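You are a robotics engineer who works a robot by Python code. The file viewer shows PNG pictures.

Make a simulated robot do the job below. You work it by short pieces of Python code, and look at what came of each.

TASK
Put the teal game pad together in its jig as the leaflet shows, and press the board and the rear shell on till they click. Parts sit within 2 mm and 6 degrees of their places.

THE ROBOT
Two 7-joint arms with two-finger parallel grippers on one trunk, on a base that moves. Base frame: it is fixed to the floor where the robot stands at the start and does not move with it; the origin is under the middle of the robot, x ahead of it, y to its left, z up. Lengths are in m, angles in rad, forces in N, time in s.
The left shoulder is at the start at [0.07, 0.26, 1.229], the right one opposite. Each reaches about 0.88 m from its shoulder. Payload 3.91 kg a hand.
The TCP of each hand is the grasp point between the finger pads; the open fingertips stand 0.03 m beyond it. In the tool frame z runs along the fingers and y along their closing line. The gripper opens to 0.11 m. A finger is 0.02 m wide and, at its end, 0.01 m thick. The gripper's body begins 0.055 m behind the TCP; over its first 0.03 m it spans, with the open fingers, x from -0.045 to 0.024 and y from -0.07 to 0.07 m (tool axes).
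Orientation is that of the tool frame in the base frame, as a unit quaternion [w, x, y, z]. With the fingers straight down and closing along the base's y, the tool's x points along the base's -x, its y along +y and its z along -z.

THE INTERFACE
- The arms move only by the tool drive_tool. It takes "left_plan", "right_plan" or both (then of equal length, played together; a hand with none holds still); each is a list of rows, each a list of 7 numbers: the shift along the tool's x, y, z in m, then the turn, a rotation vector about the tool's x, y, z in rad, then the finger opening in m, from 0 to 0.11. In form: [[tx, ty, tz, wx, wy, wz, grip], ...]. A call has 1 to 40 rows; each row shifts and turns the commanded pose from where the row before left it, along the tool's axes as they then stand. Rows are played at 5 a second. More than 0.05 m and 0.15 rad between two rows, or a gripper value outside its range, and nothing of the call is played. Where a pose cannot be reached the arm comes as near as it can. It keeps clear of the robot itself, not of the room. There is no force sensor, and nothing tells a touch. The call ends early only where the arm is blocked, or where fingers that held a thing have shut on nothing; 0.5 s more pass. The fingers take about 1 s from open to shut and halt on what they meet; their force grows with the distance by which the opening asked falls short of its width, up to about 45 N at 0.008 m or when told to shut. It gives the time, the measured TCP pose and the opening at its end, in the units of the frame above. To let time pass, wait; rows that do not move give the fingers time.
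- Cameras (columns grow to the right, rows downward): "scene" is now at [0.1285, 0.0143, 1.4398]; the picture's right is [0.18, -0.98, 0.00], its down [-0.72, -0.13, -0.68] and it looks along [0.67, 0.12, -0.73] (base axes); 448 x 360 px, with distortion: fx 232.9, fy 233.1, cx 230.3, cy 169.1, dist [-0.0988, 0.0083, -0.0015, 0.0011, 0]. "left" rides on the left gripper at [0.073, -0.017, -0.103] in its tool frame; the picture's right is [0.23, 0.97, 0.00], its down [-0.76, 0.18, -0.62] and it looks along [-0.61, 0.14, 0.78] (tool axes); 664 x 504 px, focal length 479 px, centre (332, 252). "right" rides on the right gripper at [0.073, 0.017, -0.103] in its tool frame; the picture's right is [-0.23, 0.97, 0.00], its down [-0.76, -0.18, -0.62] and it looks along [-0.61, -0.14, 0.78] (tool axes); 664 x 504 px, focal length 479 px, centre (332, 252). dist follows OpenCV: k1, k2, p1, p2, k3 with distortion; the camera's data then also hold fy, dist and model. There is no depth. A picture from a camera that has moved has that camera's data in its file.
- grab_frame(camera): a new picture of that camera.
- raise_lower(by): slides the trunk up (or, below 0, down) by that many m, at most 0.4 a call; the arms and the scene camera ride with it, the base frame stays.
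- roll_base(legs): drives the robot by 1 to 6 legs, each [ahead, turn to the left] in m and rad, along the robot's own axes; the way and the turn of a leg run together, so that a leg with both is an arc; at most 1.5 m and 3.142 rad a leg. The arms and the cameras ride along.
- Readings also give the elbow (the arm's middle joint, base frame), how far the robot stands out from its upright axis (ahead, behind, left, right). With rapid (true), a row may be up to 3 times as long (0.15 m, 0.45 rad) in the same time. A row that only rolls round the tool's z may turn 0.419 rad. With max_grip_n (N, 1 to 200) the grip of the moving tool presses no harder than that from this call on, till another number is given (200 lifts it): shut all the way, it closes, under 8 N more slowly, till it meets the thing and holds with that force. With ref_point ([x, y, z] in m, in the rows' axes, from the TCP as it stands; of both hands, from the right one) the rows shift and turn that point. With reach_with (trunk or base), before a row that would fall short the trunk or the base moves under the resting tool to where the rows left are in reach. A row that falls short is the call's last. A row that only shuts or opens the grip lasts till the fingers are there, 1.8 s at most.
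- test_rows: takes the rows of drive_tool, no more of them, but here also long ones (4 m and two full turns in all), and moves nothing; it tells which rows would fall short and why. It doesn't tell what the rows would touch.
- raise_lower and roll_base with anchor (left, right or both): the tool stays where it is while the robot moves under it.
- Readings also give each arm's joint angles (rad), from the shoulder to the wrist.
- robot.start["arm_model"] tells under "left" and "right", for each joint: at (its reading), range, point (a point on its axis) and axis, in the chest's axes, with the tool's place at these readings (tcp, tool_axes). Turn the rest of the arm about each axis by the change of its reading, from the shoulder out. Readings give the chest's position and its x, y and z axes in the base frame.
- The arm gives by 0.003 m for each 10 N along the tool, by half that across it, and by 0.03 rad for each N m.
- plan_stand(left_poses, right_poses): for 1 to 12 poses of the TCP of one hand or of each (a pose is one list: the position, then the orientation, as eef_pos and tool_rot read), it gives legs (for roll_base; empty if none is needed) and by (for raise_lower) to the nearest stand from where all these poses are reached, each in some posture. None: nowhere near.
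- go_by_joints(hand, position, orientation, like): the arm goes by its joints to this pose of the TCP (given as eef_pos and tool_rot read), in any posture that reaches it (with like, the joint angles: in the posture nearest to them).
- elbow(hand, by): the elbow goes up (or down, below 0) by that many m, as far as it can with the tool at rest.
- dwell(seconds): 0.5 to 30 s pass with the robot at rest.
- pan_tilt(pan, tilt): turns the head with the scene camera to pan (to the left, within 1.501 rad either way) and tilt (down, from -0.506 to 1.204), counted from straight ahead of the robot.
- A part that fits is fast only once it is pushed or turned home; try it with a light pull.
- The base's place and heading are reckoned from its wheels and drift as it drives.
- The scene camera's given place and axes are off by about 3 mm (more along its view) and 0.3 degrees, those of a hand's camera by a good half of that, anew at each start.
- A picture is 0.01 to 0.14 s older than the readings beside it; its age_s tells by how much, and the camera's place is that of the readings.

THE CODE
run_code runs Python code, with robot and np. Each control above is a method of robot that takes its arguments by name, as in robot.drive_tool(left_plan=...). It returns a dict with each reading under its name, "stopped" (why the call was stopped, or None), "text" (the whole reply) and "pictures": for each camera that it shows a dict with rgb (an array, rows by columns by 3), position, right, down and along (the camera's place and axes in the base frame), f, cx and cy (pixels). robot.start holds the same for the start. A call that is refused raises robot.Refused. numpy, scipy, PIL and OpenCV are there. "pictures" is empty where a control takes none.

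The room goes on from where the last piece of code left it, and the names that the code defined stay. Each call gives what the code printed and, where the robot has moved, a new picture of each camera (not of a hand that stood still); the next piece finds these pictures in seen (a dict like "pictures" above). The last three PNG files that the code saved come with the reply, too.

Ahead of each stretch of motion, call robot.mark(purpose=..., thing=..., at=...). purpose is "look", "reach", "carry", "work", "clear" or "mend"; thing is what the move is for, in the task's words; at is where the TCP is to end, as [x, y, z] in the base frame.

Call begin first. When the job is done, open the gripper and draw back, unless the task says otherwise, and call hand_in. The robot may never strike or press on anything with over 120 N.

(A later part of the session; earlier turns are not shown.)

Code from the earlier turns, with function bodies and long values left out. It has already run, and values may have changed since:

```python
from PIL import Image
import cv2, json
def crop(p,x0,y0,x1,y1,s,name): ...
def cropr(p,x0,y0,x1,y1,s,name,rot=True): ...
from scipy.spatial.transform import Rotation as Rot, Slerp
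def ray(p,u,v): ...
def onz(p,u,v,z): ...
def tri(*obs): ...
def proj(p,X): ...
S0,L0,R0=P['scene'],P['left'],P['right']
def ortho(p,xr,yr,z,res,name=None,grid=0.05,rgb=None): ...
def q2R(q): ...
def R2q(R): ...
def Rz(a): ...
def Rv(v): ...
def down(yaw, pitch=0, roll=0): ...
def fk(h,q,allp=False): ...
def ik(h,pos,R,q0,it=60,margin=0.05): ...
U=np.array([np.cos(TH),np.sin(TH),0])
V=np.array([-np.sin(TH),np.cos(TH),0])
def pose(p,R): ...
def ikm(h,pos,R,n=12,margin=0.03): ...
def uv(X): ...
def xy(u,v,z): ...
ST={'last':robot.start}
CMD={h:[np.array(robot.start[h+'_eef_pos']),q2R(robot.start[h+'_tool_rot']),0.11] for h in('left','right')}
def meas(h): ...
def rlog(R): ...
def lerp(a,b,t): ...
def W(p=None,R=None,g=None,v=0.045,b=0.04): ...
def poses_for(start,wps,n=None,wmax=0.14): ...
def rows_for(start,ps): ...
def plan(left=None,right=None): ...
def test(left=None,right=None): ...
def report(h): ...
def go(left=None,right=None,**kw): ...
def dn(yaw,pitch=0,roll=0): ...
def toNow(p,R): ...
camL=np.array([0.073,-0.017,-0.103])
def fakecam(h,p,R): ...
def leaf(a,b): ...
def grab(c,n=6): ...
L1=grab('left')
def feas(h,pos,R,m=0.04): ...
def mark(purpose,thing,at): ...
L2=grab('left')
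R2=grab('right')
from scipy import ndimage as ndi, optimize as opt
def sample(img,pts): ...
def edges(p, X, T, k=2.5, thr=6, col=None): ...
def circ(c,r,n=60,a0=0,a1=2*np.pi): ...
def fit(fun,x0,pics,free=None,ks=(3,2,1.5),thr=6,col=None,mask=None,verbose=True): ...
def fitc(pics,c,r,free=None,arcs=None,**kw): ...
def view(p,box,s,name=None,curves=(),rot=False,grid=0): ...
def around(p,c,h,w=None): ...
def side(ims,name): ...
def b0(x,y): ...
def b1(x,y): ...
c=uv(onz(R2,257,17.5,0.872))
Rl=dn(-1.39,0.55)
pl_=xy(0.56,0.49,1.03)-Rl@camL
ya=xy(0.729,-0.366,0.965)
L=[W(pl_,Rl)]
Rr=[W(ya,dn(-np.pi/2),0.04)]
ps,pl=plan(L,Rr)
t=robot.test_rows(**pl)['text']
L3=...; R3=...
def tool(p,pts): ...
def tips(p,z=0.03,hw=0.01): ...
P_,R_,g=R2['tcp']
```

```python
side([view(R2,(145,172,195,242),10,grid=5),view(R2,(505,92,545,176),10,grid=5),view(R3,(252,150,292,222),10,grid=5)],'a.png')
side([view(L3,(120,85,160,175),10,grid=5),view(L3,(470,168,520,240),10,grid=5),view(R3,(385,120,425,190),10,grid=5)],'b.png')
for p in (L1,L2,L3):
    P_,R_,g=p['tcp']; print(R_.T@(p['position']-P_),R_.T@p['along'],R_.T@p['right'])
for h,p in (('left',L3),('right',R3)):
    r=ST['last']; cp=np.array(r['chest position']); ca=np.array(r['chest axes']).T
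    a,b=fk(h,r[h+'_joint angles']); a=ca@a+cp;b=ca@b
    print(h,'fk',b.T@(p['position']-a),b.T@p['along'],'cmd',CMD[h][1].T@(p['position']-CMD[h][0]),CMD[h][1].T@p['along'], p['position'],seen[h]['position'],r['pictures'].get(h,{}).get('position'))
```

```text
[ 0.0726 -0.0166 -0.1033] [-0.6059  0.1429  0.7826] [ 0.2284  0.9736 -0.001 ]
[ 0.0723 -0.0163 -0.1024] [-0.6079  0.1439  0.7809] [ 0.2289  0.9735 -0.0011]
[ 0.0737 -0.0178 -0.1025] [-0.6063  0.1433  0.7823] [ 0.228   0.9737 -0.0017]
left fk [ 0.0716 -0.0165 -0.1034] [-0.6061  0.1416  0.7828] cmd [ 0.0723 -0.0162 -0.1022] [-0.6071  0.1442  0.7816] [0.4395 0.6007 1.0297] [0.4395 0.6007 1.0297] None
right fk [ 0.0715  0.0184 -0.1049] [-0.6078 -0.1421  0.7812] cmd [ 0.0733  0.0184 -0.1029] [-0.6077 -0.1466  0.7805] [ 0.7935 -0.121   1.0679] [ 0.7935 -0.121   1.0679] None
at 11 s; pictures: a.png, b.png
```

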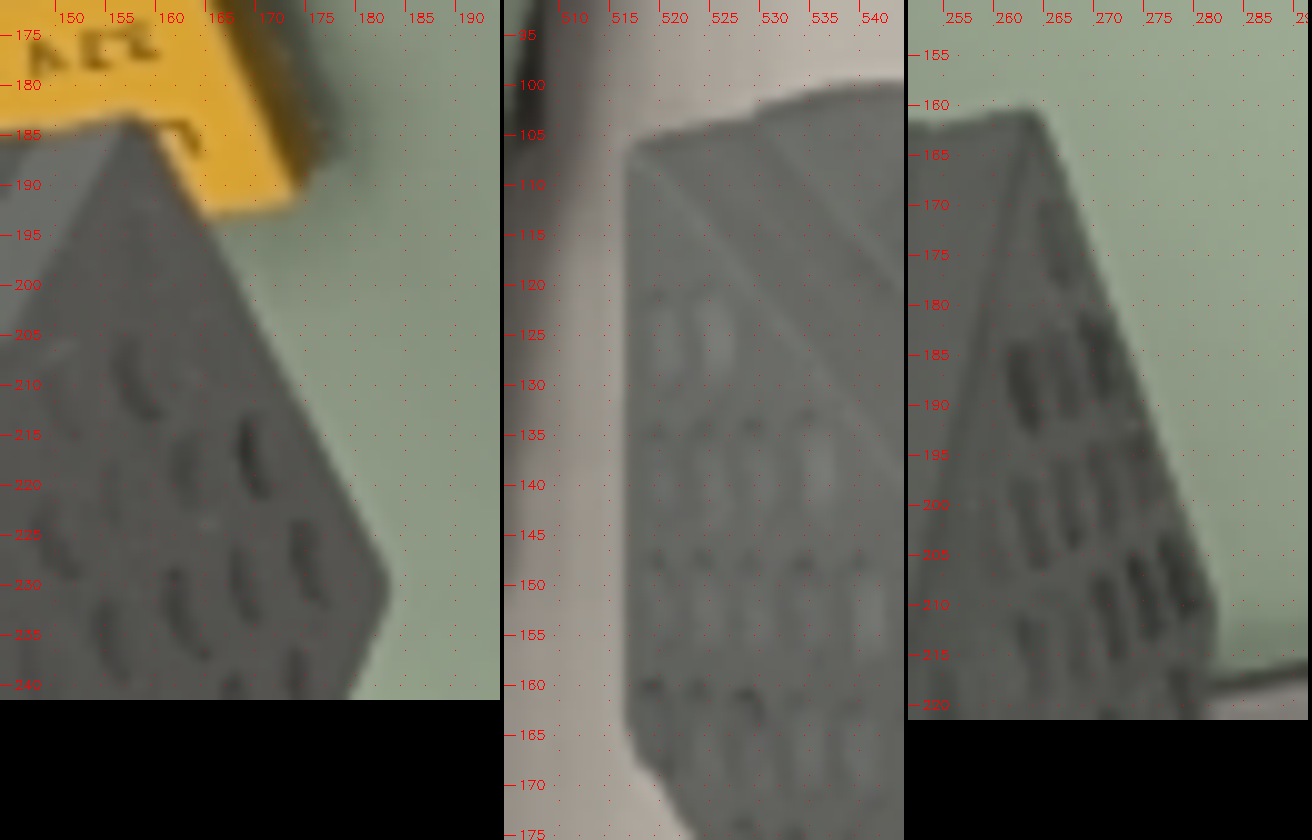

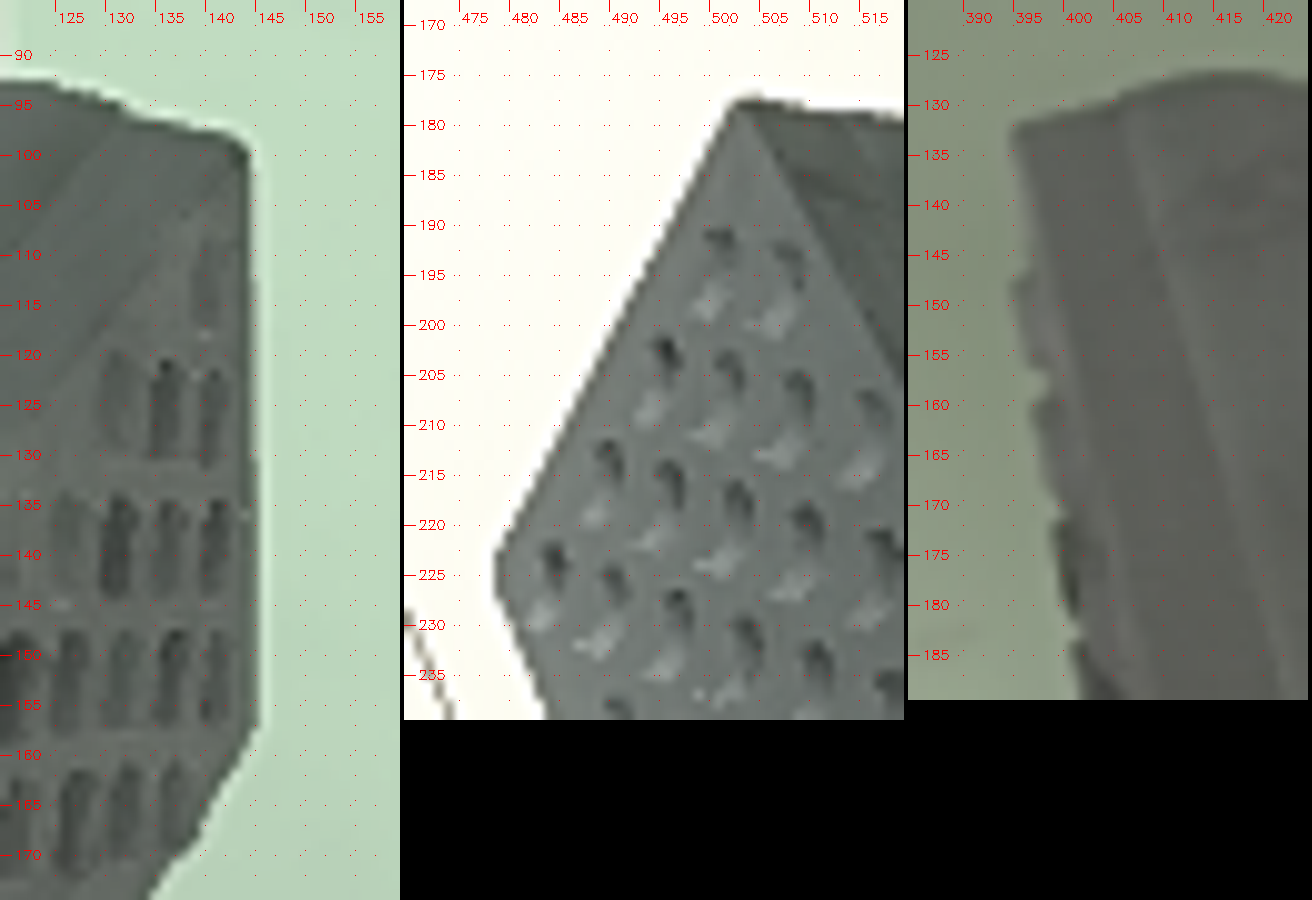

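```python
EXT={}
for h,s in (('left',1),('right',-1)):
    al=np.array([-0.6068,0.1422*s,0.782]);al/=np.linalg.norm(al); rt=np.cross(al,[0,0,1.]); rt/=np.linalg.norm(rt); dw=np.cross(al,rt)
    EXT[h]=[np.array([0.073,-0.017*s,-0.103]),np.c_[rt,dw,al]]; print(h,rt,dw)
def camT(h): t,M=EXT[h]; return dict(position=t,right=M[:,0],down=M[:,1],along=M[:,2],f=479.3,cx=332,cy=252)
obs={'right':[(0.11,-1,1,158.7,182.6),(0.11,-1,-1,184.0,230.4),(0.11,1,1,516.5,105.7),(0.11,1,-1,516.5,166.0),(0.0392,-1,1,264.6,159.9),(0.0392,-1,-1,282.7,210.5),(0.0392,1,1,394.6,132.0)],
     'left':[(0.11,-1,1,144.6,98.6),(0.11,-1,-1,145.6,157.3),(0.11,1,1,502.4,177.0),(0.11,1,-1,477.8,224.0)]}
for h in obs:
    def res(x,gap=None):
        out=[]
        for g,s,fx,u_,v_ in obs[h]:
            X=Rv(x[5:8])@np.array([fx*x[3],s*(g/2+(x[4] if gap is None else gap)),0])+np.array([0,0,0.03])+x[:3]; out+=list(proj(camT(h),X)-[u_,v_])
        return np.r_[out,x[5:8]/0.004*0.3,x[4]*10]
    for gap in ((None,0,0.0004) if h=='right' else (0,0.0004)):
        s=opt.least_squares(lambda x:res(x,gap),[0,0,0,0.01,0,0,0,0],x_scale=1e-3); print(h,gap,np.round(s.x*1000,2),np.round(s.fun,2))
```

```text
left [ 0.2282  0.9736 -0.    ] [-0.7614  0.1784 -0.6233]
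right [-0.2282  0.9736  0.    ] [-0.7614 -0.1784 -0.6233]
right None [-0.3   0.89  0.72  9.77  0.65 -0.68 -0.08  2.62] [ 0.13 -0.35  0.06  0.07  0.34  0.33 -0.2  -0.63 -0.12 -0.14 -0.03  0.64 -0.2   0.1  -0.05 -0.01  0.2   0.01]
right 0 [ 0.69  1.06 -1.08  9.64 -0.   -0.78  0.12  2.83] [-0.33 -0.31 -0.37  0.12  0.56  0.32 -0.01 -0.62  0.89 -0.38  0.91  0.45 -1.61  0.4  -0.06  0.01  0.21 -0.  ]
right 0.0004 [ 0.08  0.96  0.03  9.72  0.   -0.71  0.    2.7 ] [-0.05 -0.33 -0.1   0.09  0.42  0.33 -0.13 -0.63  0.26 -0.23  0.33  0.57 -0.73  0.21 -0.05  0.    0.2   0.  ]
left 0 [ 1.98 -2.16  0.52  9.42 -0.   -0.53  1.11  0.54] [ 0.22  0.16 -0.25 -0.12  0.01 -0.19  0.01  0.16 -0.04  0.08  0.04 -0.  ]
left 0.0004 [ 1.46 -2.05  1.49  9.48  0.   -0.53  1.11  0.54] [ 0.22  0.16 -0.25 -0.12  0.01 -0.19  0.01  0.16 -0.04  0.08  0.04  0.  ]
at 11 s; pictures: none, as the robot has not moved
```

```python
OFF={'right':np.array([-0.0003,0.0009,0.0007]),'left':np.array([0.0011,-0.002,0.0022])}
def setH(p,pos,R):
    h=p['cam'];t,M=EXT[h]; C=R@M
    p['H']=(pos,R); p['position']=pos+R@(t-OFF[h]); p['right'],p['down'],p['along']=C[:,0],C[:,1],C[:,2]
def fix(p,w=0.5):
    h=p['cam'];t,M=EXT[h]
    if 'raw' not in p:
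        C=Rot.from_matrix(np.c_[p['right'],p['down'],p['along']]).as_matrix(); Rc=C@M.T; p['raw']=(p['position']-Rc@t,Rc)
    pc,Rc=p['raw']; pt,Rt,g=p['tcp']
    setH(p,pc*w+pt*(1-w),Rt@Rv(rlog(Rt.T@Rc)*w)); return p
ALL=[]
def shot(h,n=5):
    p=grab(h,n)
    if h!='scene':
        fix(p); p['cmd']=(CMD[h][0].copy(),CMD[h][1].copy()); p['q']=ST['last'][h+'_joint angles']; p['chest']=(ST['last']['chest position'],ST['last']['chest axes']); ALL.append(p)
        print(h,'cam-cmd',np.round(uv(p['raw'][0]-CMD[h][0])*1000,2),np.round(uv(rlog(p['raw'][1]@CMD[h][1].T))*1000,1),'tcp-cmd',np.round(uv(p['tcp'][0]-CMD[h][0])*1000,2))
    return p
def tool(p,pts): P_,R_=p['H']; return P_+np.atleast_2d(pts)@R_.T
def totool(p,X): P_,R_=p['H']; return (X-P_)@R_
for p in (R2,R3,L1,L2,L3): fix(p)
y=fitc([R2,R3],uv(onz(R3,331.3,99.3,0.869)),0.0069,ks=(2,1.5))
o=fitc([R3],uv(onz(R3,55,112,y[2])),0.0069,free=[0,1,3],ks=(2,1.5))
a=np.arctan2(*(uv(R3['position'])[:2]-o[:2])[::-1])
ob=fitc([R3],[o[0],o[1],o[2]-0.011],0.0055,free=[2,3],arcs=[(a-1.5,a+1.5)],thr=3)
of=fitc([R3],[o[0],o[1],o[2]-0.003],o[3],free=[2],arcs=[(a-1.5,a+1.5)],thr=1,ks=(1.5,1))
a2=np.arctan2(*(uv(R3['position'])[:2]-y[:2])[::-1])
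yb=fitc([R3],[y[0],y[1],ob[2]],ob[3],free=[2],arcs=[(a2-0.8,a2+0.8)],thr=3)
side([view(R3,(30,80,100,140),10,None,[circ(o[:3],o[3]),circ(ob[:3],ob[3]),circ(of[:3],of[3])]),view(R3,(300,65,365,125),10,None,[circ(y[:3],y[3]),circ(yb[:3],yb[3])])],'a.png')
for k,a,b in [('speck1',(363.3,44),(502.5,98.5)),('speck2',(341.7,69.3),(469,141.5)),('speck3',(132,18.8),(146.5,135))]:
    X,e=tri((R2,*a),(R3,*b)); print(k,uv(X),e)
```

```text
fit [ 727.79 -364.7   873.34    6.8 ] n 118 mad px 0.12
fit [ 612.78 -343.77  873.34    6.81] n 60 mad px 0.09
fit [ 612.78 -343.77  862.08    5.49] n 59 mad px 0.11
fit [ 612.78 -343.77  869.66    6.81] n 50 mad px 0.26
fit [ 727.79 -364.7   862.23    5.49] n 55 mad px 0.11
speck1 [ 0.8006 -0.3864  0.8592] [0.0003, 0.0003]
speck2 [ 0.7849 -0.4038  0.8595] [0.0002, 0.0002]
speck3 [ 0.6386 -0.3667  0.8596] [0.0002, 0.0002]
at 11 s; pictures: a.png
```

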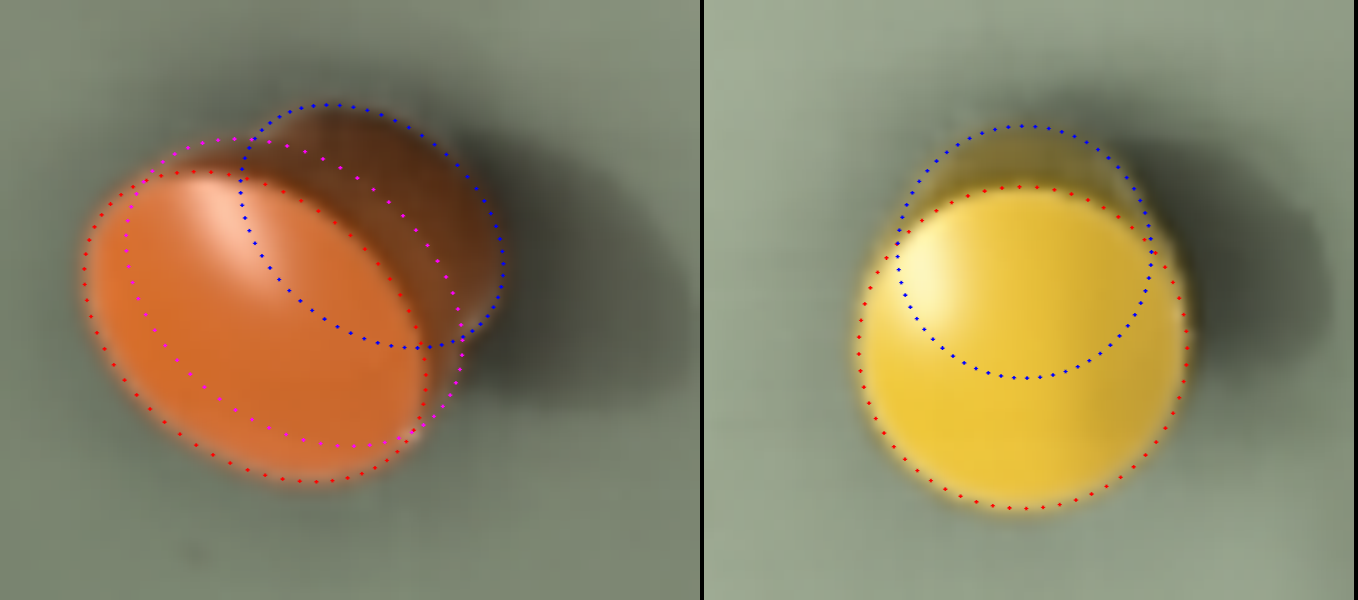

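```python
tg=xy(0.7278,-0.3650,0.8988)
mark('reach','yellow button',tg)
go(right=[W(tg,None,0.028,v=0.025)])
R4=shot('right')
y=fitc([R3,R4],y[:3],0.0068,ks=(5,3,1.5)); print(totool(R4,xy(*y[:3])))
y4=fitc([R4],y[:3],y[3],free=[0,1,2],ks=(3,1.5)); print(totool(R4,xy(*y4[:3])))
view(R4,(240,100,440,250),6,'a.png',[circ(y4[:3],y4[3]),tips(R4)],grid=20)
```

```text
t 12.5 rows 5
right uvz [ 0.728  -0.3645  0.8986] err mm [ 0.2   0.46 -0.2 ] rot err [-0.0025  0.0031  0.0018] g 0.0292 q [1.881, 1.306, -2.224, 2.063, -1.225, -0.091, -2.114]
right cam-cmd [0.91 1.18 0.52] [-2.   4.1  2.7] tcp-cmd [ 0.2   0.46 -0.2 ]
fit [ 727.75 -365.34  871.79    6.87] n 116 mad px 0.20
[-0.0011 -0.0005  0.0272]
fit [ 727.81 -365.37  871.75    6.87] n 58 mad px 0.12
[-0.0011 -0.0005  0.0272]
at 13 s; pictures: scene, right, a.png
```

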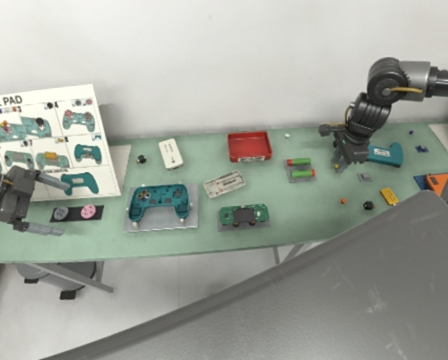

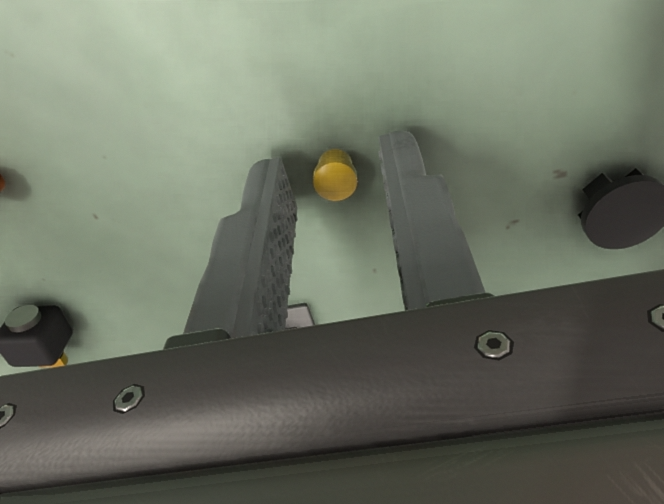

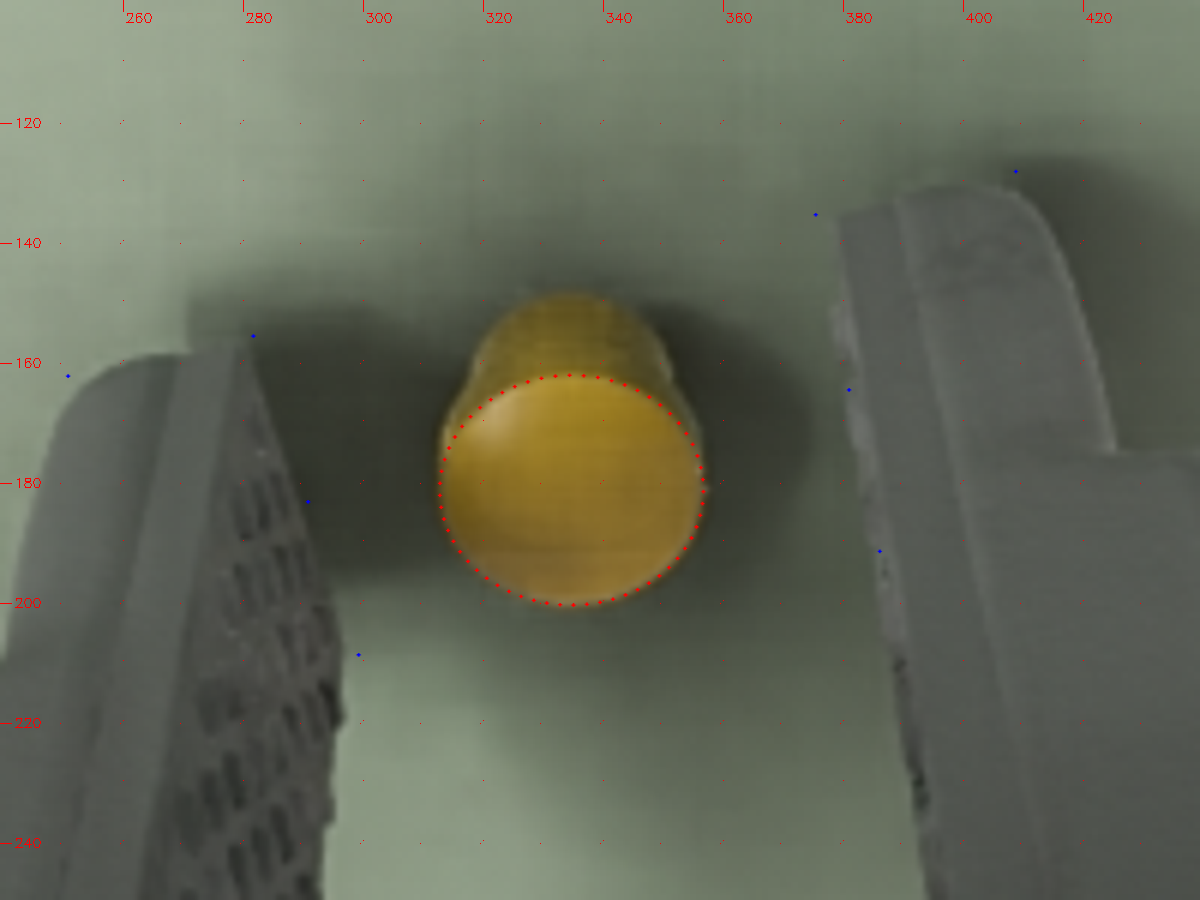

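```python
def step(h,d=(0,0,0),g=None,R=None,n=1,then=None,**kw):
    # small shift d (table axes) in n rows, then an optional grip row
    s=tuple(CMD[h]); e=(s[0]+xy(*d),s[1] if R is None else R,s[2] if g is None else g)
    ps=[lerp(s,e,(i+1)/n) for i in range(n)] if (np.any(np.array(d)!=0) or R is not None or g is not None) else []
    if then is not None: ps.append((e[0],e[1],then))
    r=robot.drive_tool(**{h+'_plan':rows_for(s,ps)},**kw); ST['last']=r; CMD[h]=list(ps[-1])
    if r['stopped']: print('STOPPED',r['stopped'],r['text'])
    print('t',r['t']); report(h); return r
step('right',(-0.0004,-0.0008,-0.0015),then=0.0,max_grip_n=12)
R5=shot('right')
y5=fitc([R5],y4[:3],y[3],free=[0,1,2],ks=(4,2,1.5)); print(totool(R5,xy(*y5[:3])))
a2=np.arctan2(*(uv(R5['position'])[:2]-y5[:2])[::-1])
yb=fitc([R5],[y5[0],y5[1],y5[2]-0.0115],0.0055,free=[2,3],arcs=[(a2-1.4,a2+1.4)],thr=3)
view(R5,(240,100,440,250),6,'a.png',[circ(y5[:3],y5[3]),tips(R5),circ(yb[:3],yb[3])],grid=20)
```

```text
t 14.2
right uvz [ 0.7273 -0.3647  0.8971] err mm [-0.15  1.12 -0.2 ] rot err [-0.0037  0.0047  0.0006] g 0.0125 q [1.876, 1.307, -2.222, 2.059, -1.222, -0.093, -2.119]
right cam-cmd [-0.31  0.27  2.  ] [-3.1  4.4  1.5] tcp-cmd [-0.15  1.12 -0.2 ]
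fit [ 726.87 -365.66  871.71    6.87] n 50 mad px 0.27
[-0.0005 -0.0002  0.0265]
fit [ 726.87 -365.66  861.14    6.  ] n 51 mad px 0.25
at 14 s; pictures: scene, right, a.png
```

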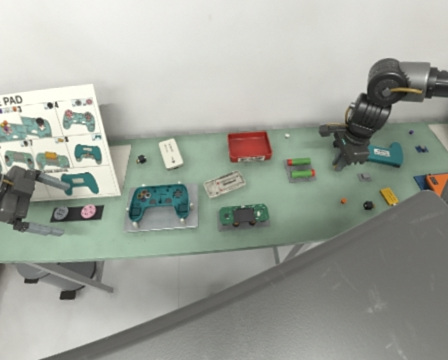

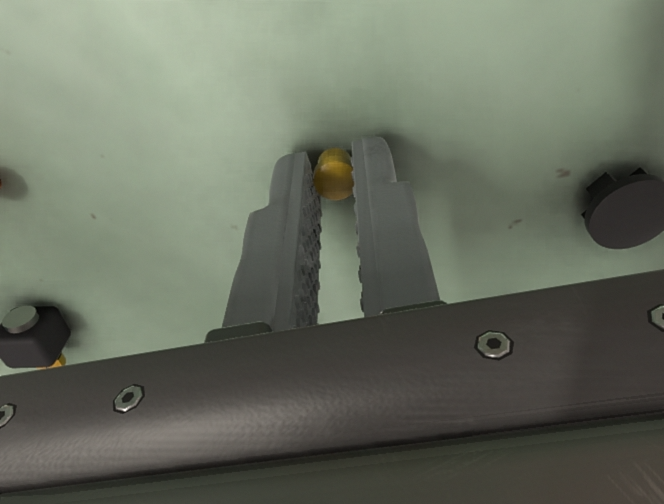

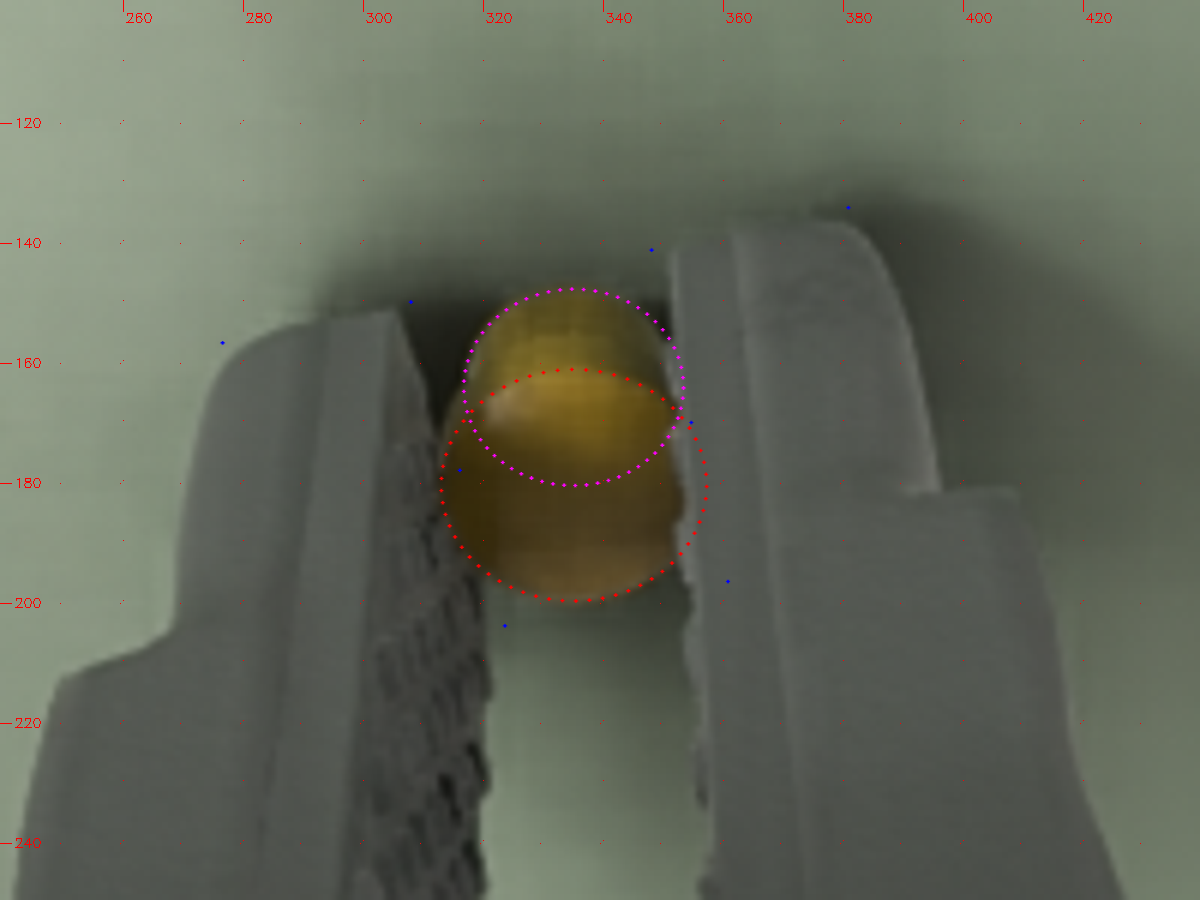

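```python
print(uv(onz(L3,354,212.5,0.884)),uv(onz(L3,334.5,213.8,0.884)),uv(onz(L3,325.5,204,0.884)))
def tgo(left=None,right=None,purpose=None,thing=None,**kw):
    ps,pl=plan(left,right); t=robot.test_rows(**pl)['text']
    if 'every row is in reach' not in t: print('NOT MOVED:',len(list(ps.values())[0]),t); return None
    if purpose: mark(purpose,thing,ps['right' if right else 'left'][-1][0])
    return go(left,right,**kw)
Rr=[W(xy(0.727,-0.365,0.97),b=0.04),W(xy(0.675,0.155,0.985),dn(-np.pi))]
if tgo(None,Rr,'carry','yellow button'):
    R6=shot('right');L6=shot('left')
    view(R6,(100,0,560,300),3,'a.png',grid=20)
```

```text
[0.6775 0.1983 0.884 ] [0.6665 0.1877 0.884 ] [0.6551 0.1989 0.884 ]
t 17.7 rows 15
right uvz [0.6749 0.1568 0.9858] err mm [-0.12  1.75  0.8 ] rot err [-0.0002 -0.002   0.0004] g 0.0125 q [1.838, -0.073, -1.887, 1.613, -1.223, 0.251, 0.433]
right cam-cmd [0.17 2.44 1.44] [ 2.  -1.4  0.1] tcp-cmd [-0.12  1.75  0.8 ]
left cam-cmd [ 0.91 -0.24  0.19] [-0.4 -1.1  2.5] tcp-cmd [ 1.64 -0.43  1.15]
at 18 s; pictures: scene, right, a.png
```

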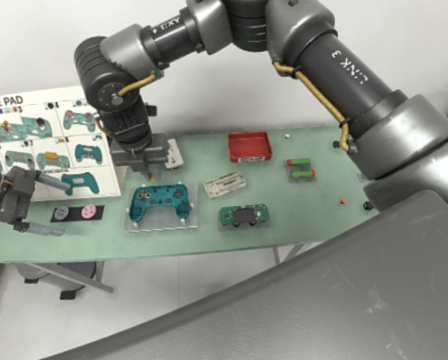

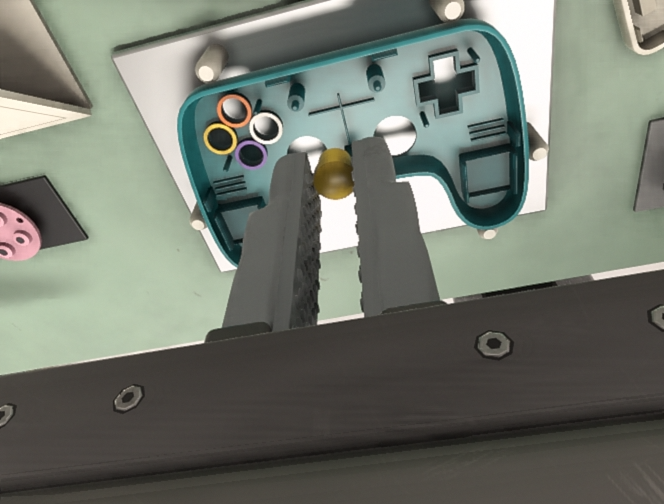

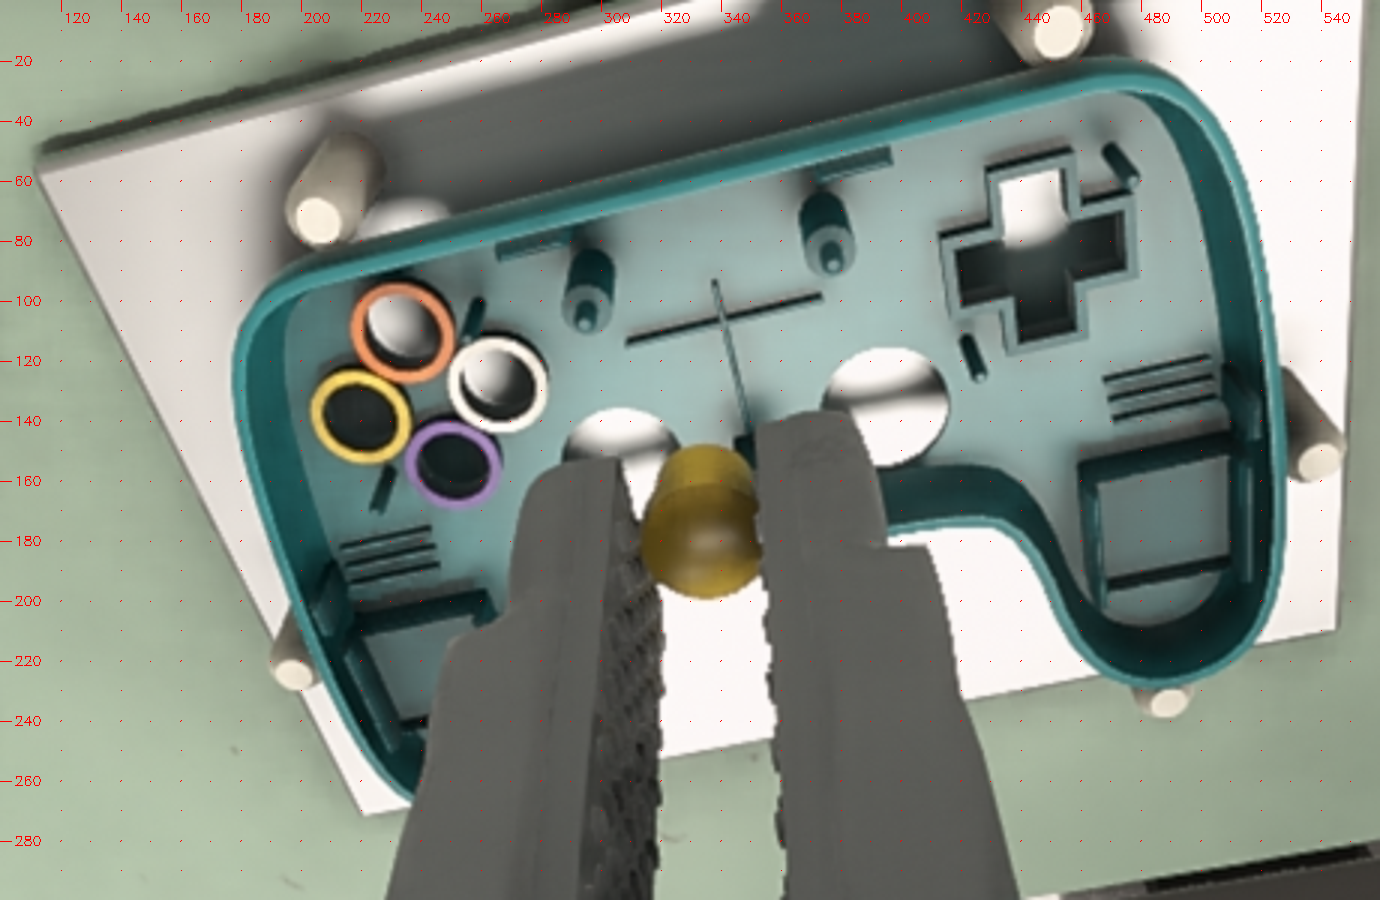

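```python
RING={}
for k,a,b in [('ora',(233.5,110.3),(354,212.5)),('whi',(265.3,127.7),(334.5,213.8)),('pur',(250.6,154),(325.5,204)),('yel',(219.6,138.3),(345.5,203))]:
    X,e=tri((R6,*a),(L6,*b)); print(k,uv(X),e)
    RING[k]=fitc([R6],uv(onz(R6,*a,X[2])),0.0078,free=[0,1,3],ks=(1.5,1))
    fitc([R6],RING[k][:3],0.006,free=[0,1,3],ks=(1.2,1))
view(R6,(170,50,410,190),6,'a.png',grid=10)
view(R6,(390,15,550,235),6,'b.png',grid=10)
view(L6,(250,170,390,275),10,'c.png',rot=True,grid=10)
```

```text
ora [0.6771 0.2019 0.8859] [0.0007, 0.0007]
fit [677.5  202.19 885.86   7.5 ] n 58 mad px 0.11
fit [677.53 202.2  885.86   5.82] n 58 mad px 0.09
whi [0.6662 0.191  0.8857] [0.0006, 0.0006]
fit [666.51 191.14 885.67   7.52] n 60 mad px 0.14
fit [666.51 191.16 885.67   5.76] n 56 mad px 0.10
pur [0.6551 0.2018 0.8855] [0.0007, 0.0007]
fit [655.72 202.17 885.47   7.8 ] n 42 mad px 0.27
fit [655.24 202.19 885.47   5.76] n 60 mad px 0.08
yel [0.666  0.2127 0.8861] [0.0009, 0.0009]
fit [666.46 213.07 886.07   7.51] n 60 mad px 0.10
fit [666.44 213.11 886.07   5.72] n 60 mad px 0.09
at 18 s; pictures: a.png, b.png, c.png
```

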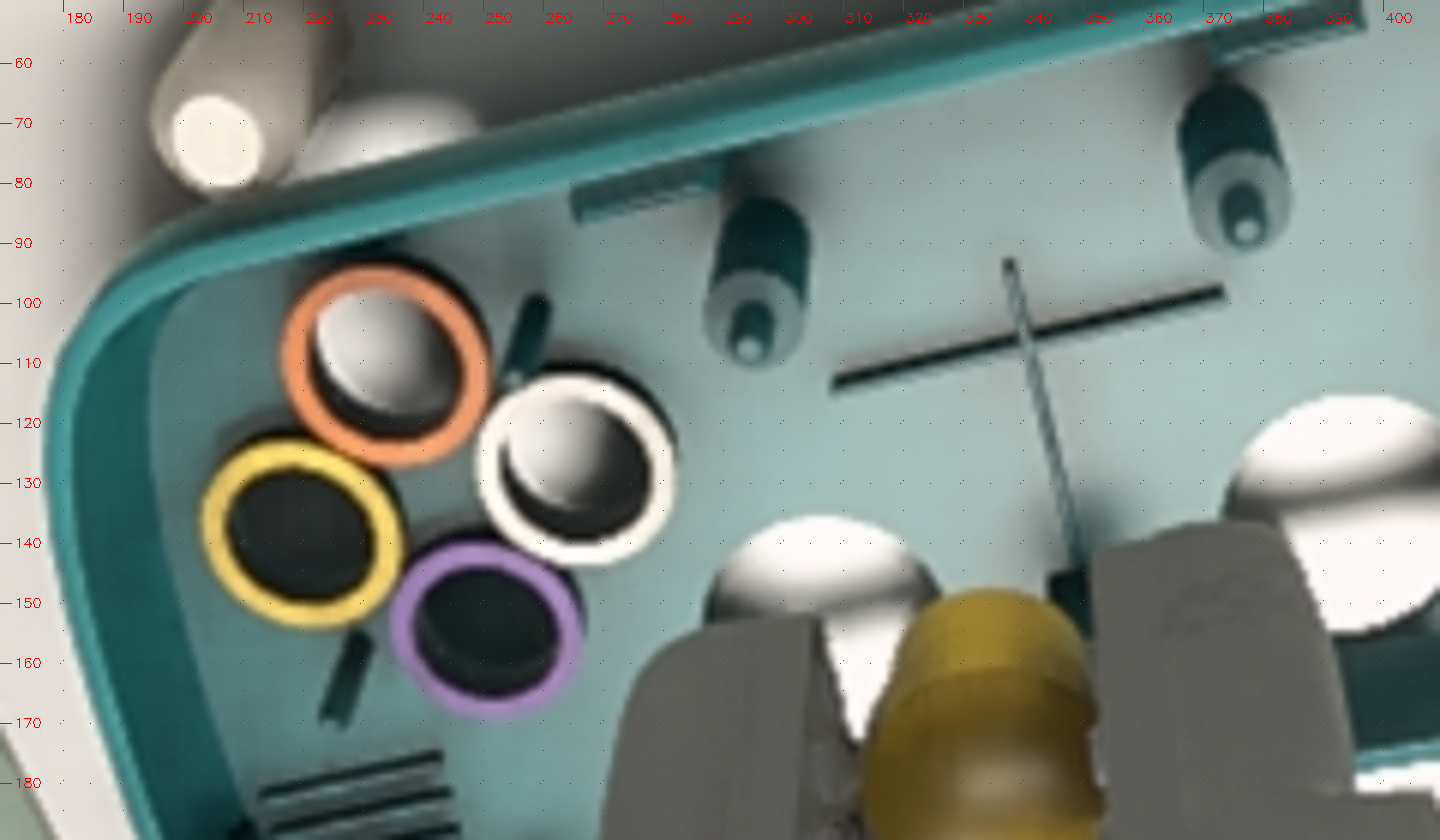

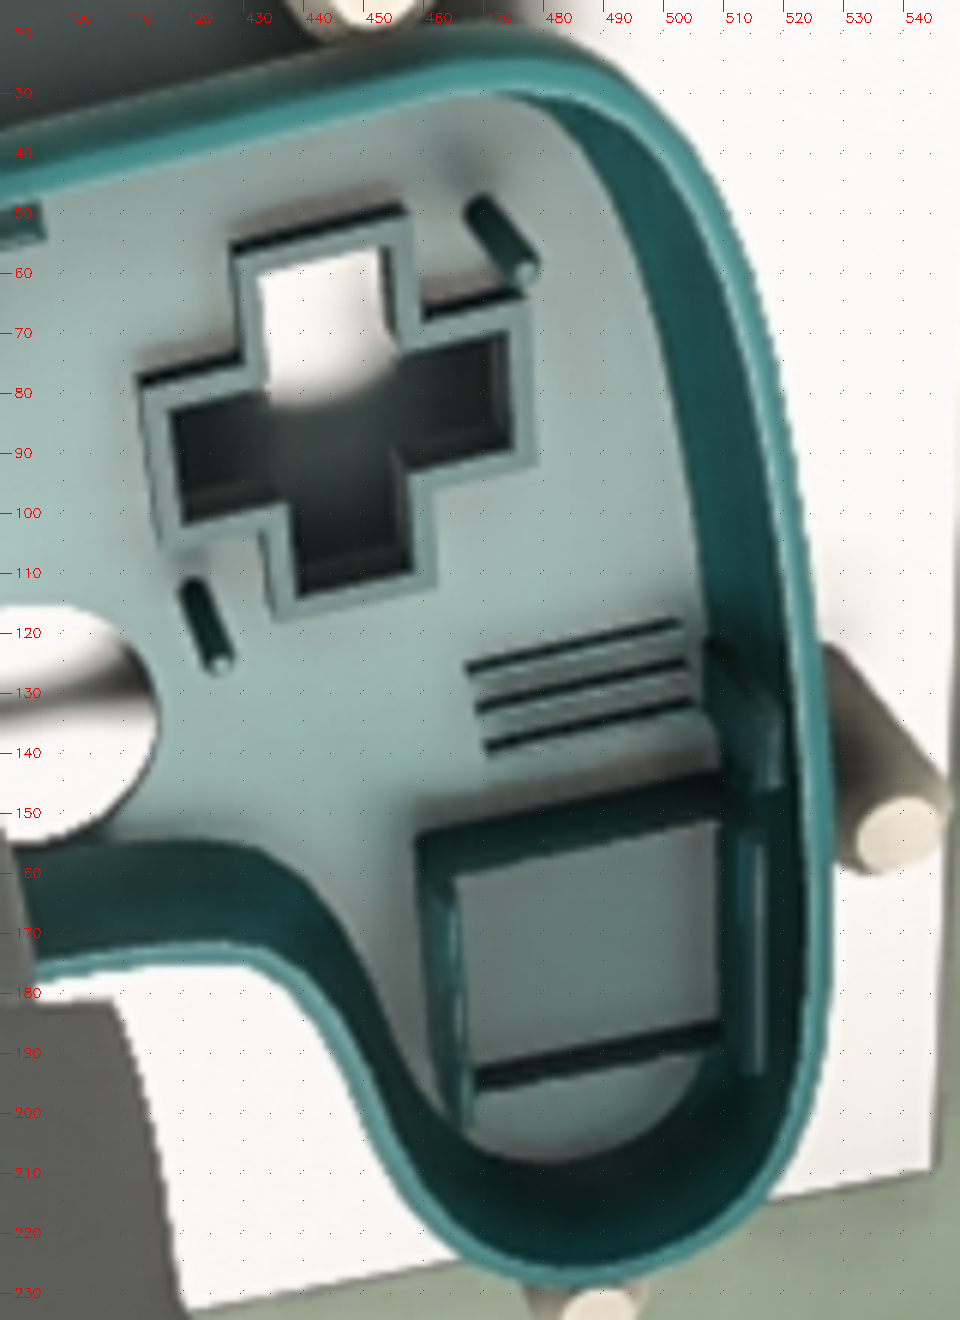

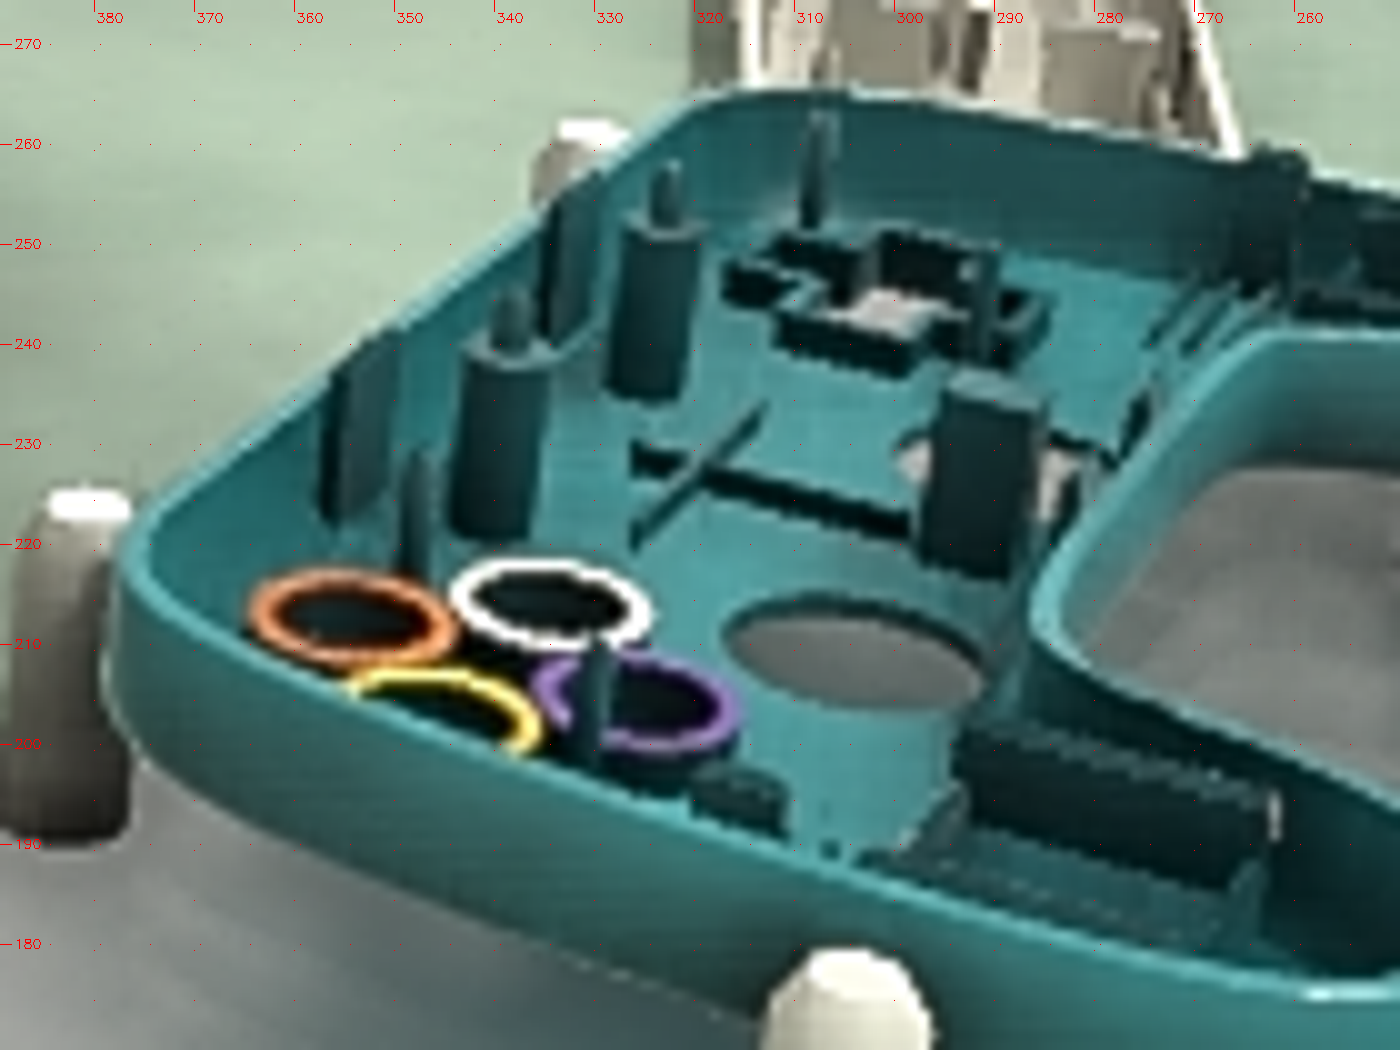

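```python
F={}
for k,a,b in [('pinA',(255,112.5),(347.3,229.2)),('pinB',(225,169),(329,211)),('pinC',(477,59.8),(307,263.2)),('pinD',(426.3,125.3),(290.5,249.5)),('postL',(294.3,107.3),(338,246.2)),('postR',(377.3,87.6),(322.5,258.2)),('shL',(295.2,102.3),(338.5,239.7)),('shR',(376,83),(323,251.5)),('jpL',(205.7,73),(380.7,223.8)),('jpR',(451,11),(330.5,260.8)),('holeL',(306.5,154),(303.7,209.6)),('jpsideL',(196.5,224),(303.7,177.2))]:
    X,e=tri((R6,*a),(L6,*b)); F[k]=uv(onz(R6,*a,X[2])); print(k,F[k],e)
for k,a in [('pinA',(259,100.5)),('pinB',(229,156.5)),('pinC',(469,49.3)),('pinD',(421.3,112.7))]: print(k,'base',uv(onz(R6,*a,0.8827)))
cr=[(432.3,60.3),(454.5,55),(456.3,73.5),(474,69.7),(475.2,89.2),(457.3,93.3),(458.3,109.7),(438.8,114.3),(437.3,98),(419.8,102.3),(417.5,83.2),(434.7,79.2)]
C=np.array([uv(onz(R6,*a,0.8857)) for a in cr]); print(C,C.mean(0))
# rim height: outer silhouette of the near side in R6 against L6
rimR=[(178.5,120),(180,150),(186,176),(519,90),(525,130),(528,170),(524,200),(507,222),(483,228.5),(462,219),(450,200),(440,181),(420,175),(400,177.3)]
ims=[]
cur=[np.array([onz(R6,*a,z) for a in rimR]) for z in (0.891,0.894,0.897)]
view(L6,(205,160,390,275),8,'a.png',cur,rot=True)
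```

```text
pinA [0.6779 0.191  0.8948] [0.0005, 0.0005]
pinB [0.6558 0.2129 0.8953] [0.0008, 0.0008]
pinC [0.6786 0.0988 0.8951] [0.0005, 0.0005]
pinD [0.6557 0.1212 0.8946] [0.0003, 0.0003]
postL [0.679  0.173  0.9022] [0.0005, 0.0005]
postR [0.6792 0.139  0.9019] [0.0005, 0.0005]
shL [0.679  0.1729 0.8968] [0.0006, 0.0006]
shR [0.679  0.1391 0.8961] [0.0006, 0.0006]
jpL [0.697  0.2062 0.8909] [0.0005, 0.0005]
jpR [0.6974 0.1067 0.8905] [0.0004, 0.0004]
holeL [0.6482 0.1771 0.8819] [0.001, 0.001]
jpsideL [0.6277 0.2398 0.8913] [0.0007, 0.0007]
pinA base [0.6784 0.1906 0.8827]
pinB base [0.6557 0.2133 0.8827]
pinC base [0.6792 0.0992 0.8827]
pinD base [0.6565 0.1215 0.8827]
[[0.6792 0.1148 0.8857]
 [0.6793 0.1057 0.8857]
 [0.6716 0.1055 0.8857]
 [0.6715 0.0982 0.8857]
 [0.663  0.0981 0.8857]
 [0.663  0.1057 0.8857]
 [0.6555 0.1058 0.8857]
 [0.6553 0.1143 0.8857]
 [0.6629 0.1143 0.8857]
 [0.6627 0.1219 0.8857]
 [0.6712 0.1219 0.8857]
 [0.6712 0.1146 0.8857]] [0.6672 0.1101 0.8857]
at 18 s; pictures: a.png
```

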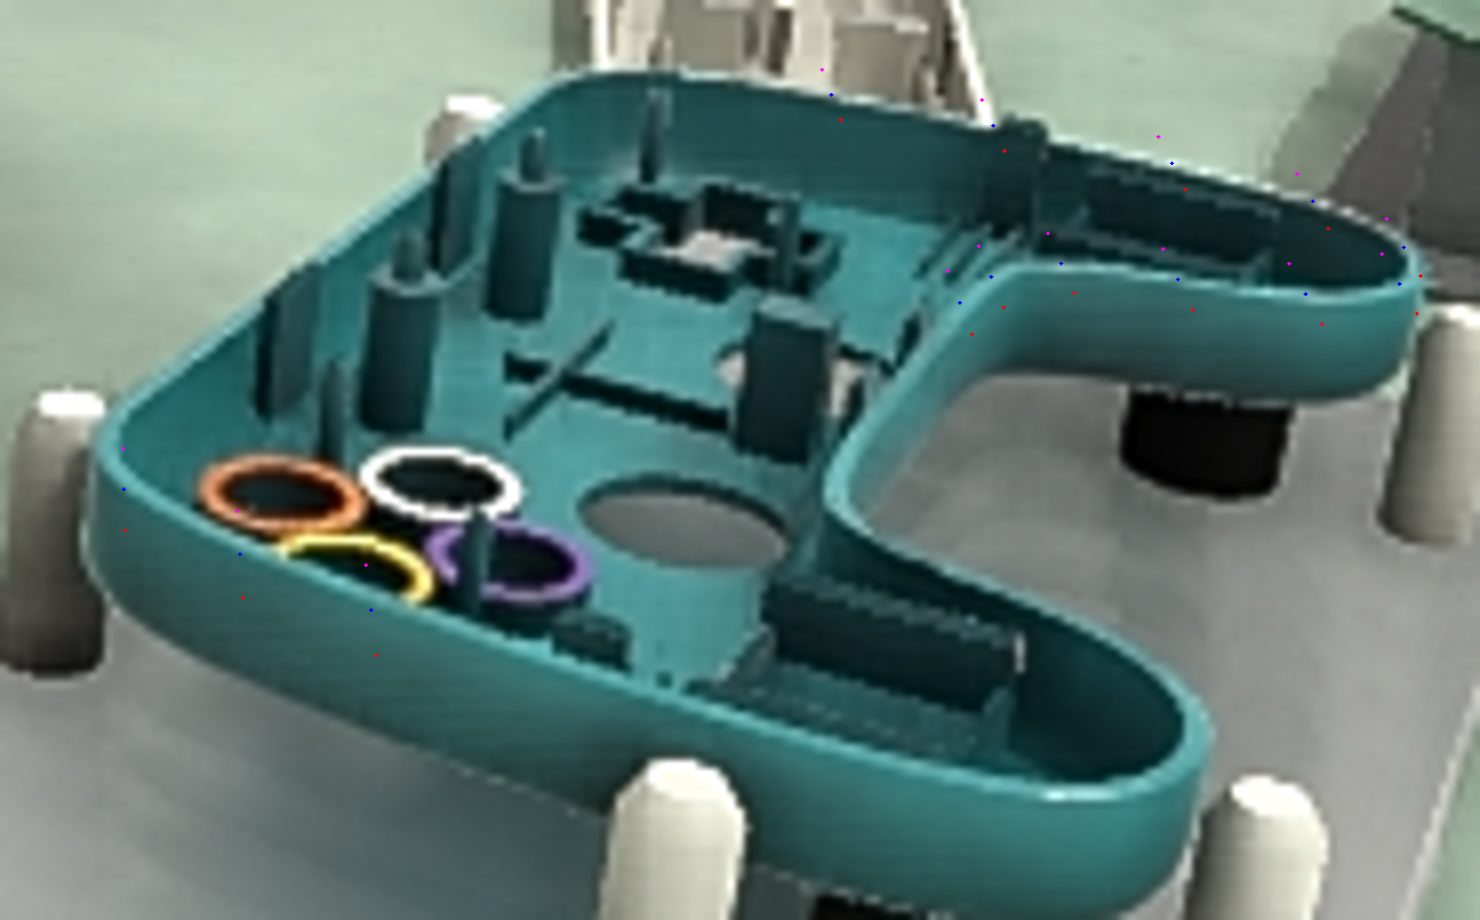

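```python
SH=np.array([0.6668,0.1561,0.8857,0.0076])   # u,v,z of the ring tops, yaw
def sh(a,b,c=0,S=None):
    S=SH if S is None else S; cs,sn=np.cos(S[3]),np.sin(S[3])
    a=np.asarray(a,float)/1000;b=np.asarray(b,float)/1000;c=np.asarray(c,float)/1000
    u=S[0]+cs*a-sn*b; v=S[1]+sn*a+cs*b; z=S[2]+c+0*u
    return u[...,None]*U+v[...,None]*V+z[...,None]*np.array([0,0,1.])
def tosh(X,S=None):
    S=SH if S is None else S; cs,sn=np.cos(S[3]),np.sin(S[3]); X=np.asarray(X)
    u=X@U-S[0];v=X@V-S[1]; return np.stack([cs*u+sn*v,-sn*u+cs*v,X[...,2]-S[2]],-1)*1000
def osh(p,ar,br,c,res,name=None,grid=10,S=None,polys=(),gain=1):
    A,B=np.meshgrid(np.arange(ar[1],ar[0],-res),np.arange(br[1],br[0],-res),indexing='ij')
    q=proj(p,sh(A,B,c,S)).astype(np.float32); im=cv2.remap(p['rgb'],q[...,0],q[...,1],cv2.INTER_CUBIC)
    if gain!=1: im=np.clip(255*(im/255.)**(1/gain),0,255).astype(np.uint8)
    if grid:
        for a in range(int(np.ceil(ar[0]/grid)*grid),int(ar[1]),grid):
            r=int(round((ar[1]-a)/res))
            if r<im.shape[0]: im[r,::6]=(255,0,0); cv2.putText(im,str(a),(2,r-2),0,0.45,(255,0,0),1)
        for b in range(int(np.ceil(br[0]/grid)*grid),int(br[1]),grid):
            r=int(round((br[1]-b)/res))
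            if r<im.shape[1]: im[::6,r]=(255,0,0); cv2.putText(im,str(b),(r+2,12),0,0.45,(255,0,0),1)
    for P_ in polys:
        P_=np.array(P_,float); cv2.polylines(im,[np.round(np.c_[(br[1]-P_[:,1])/res,(ar[1]-P_[:,0])/res]*8).astype(np.int32)],True,(255,0,255),1,cv2.LINE_AA,3)
    if name: Image.fromarray(im).save(name)
    return im
osh(R6,(-90,35),(-90,90),8.5,0.125,'a.png');
```

```text
at 18 s; pictures: a.png
```

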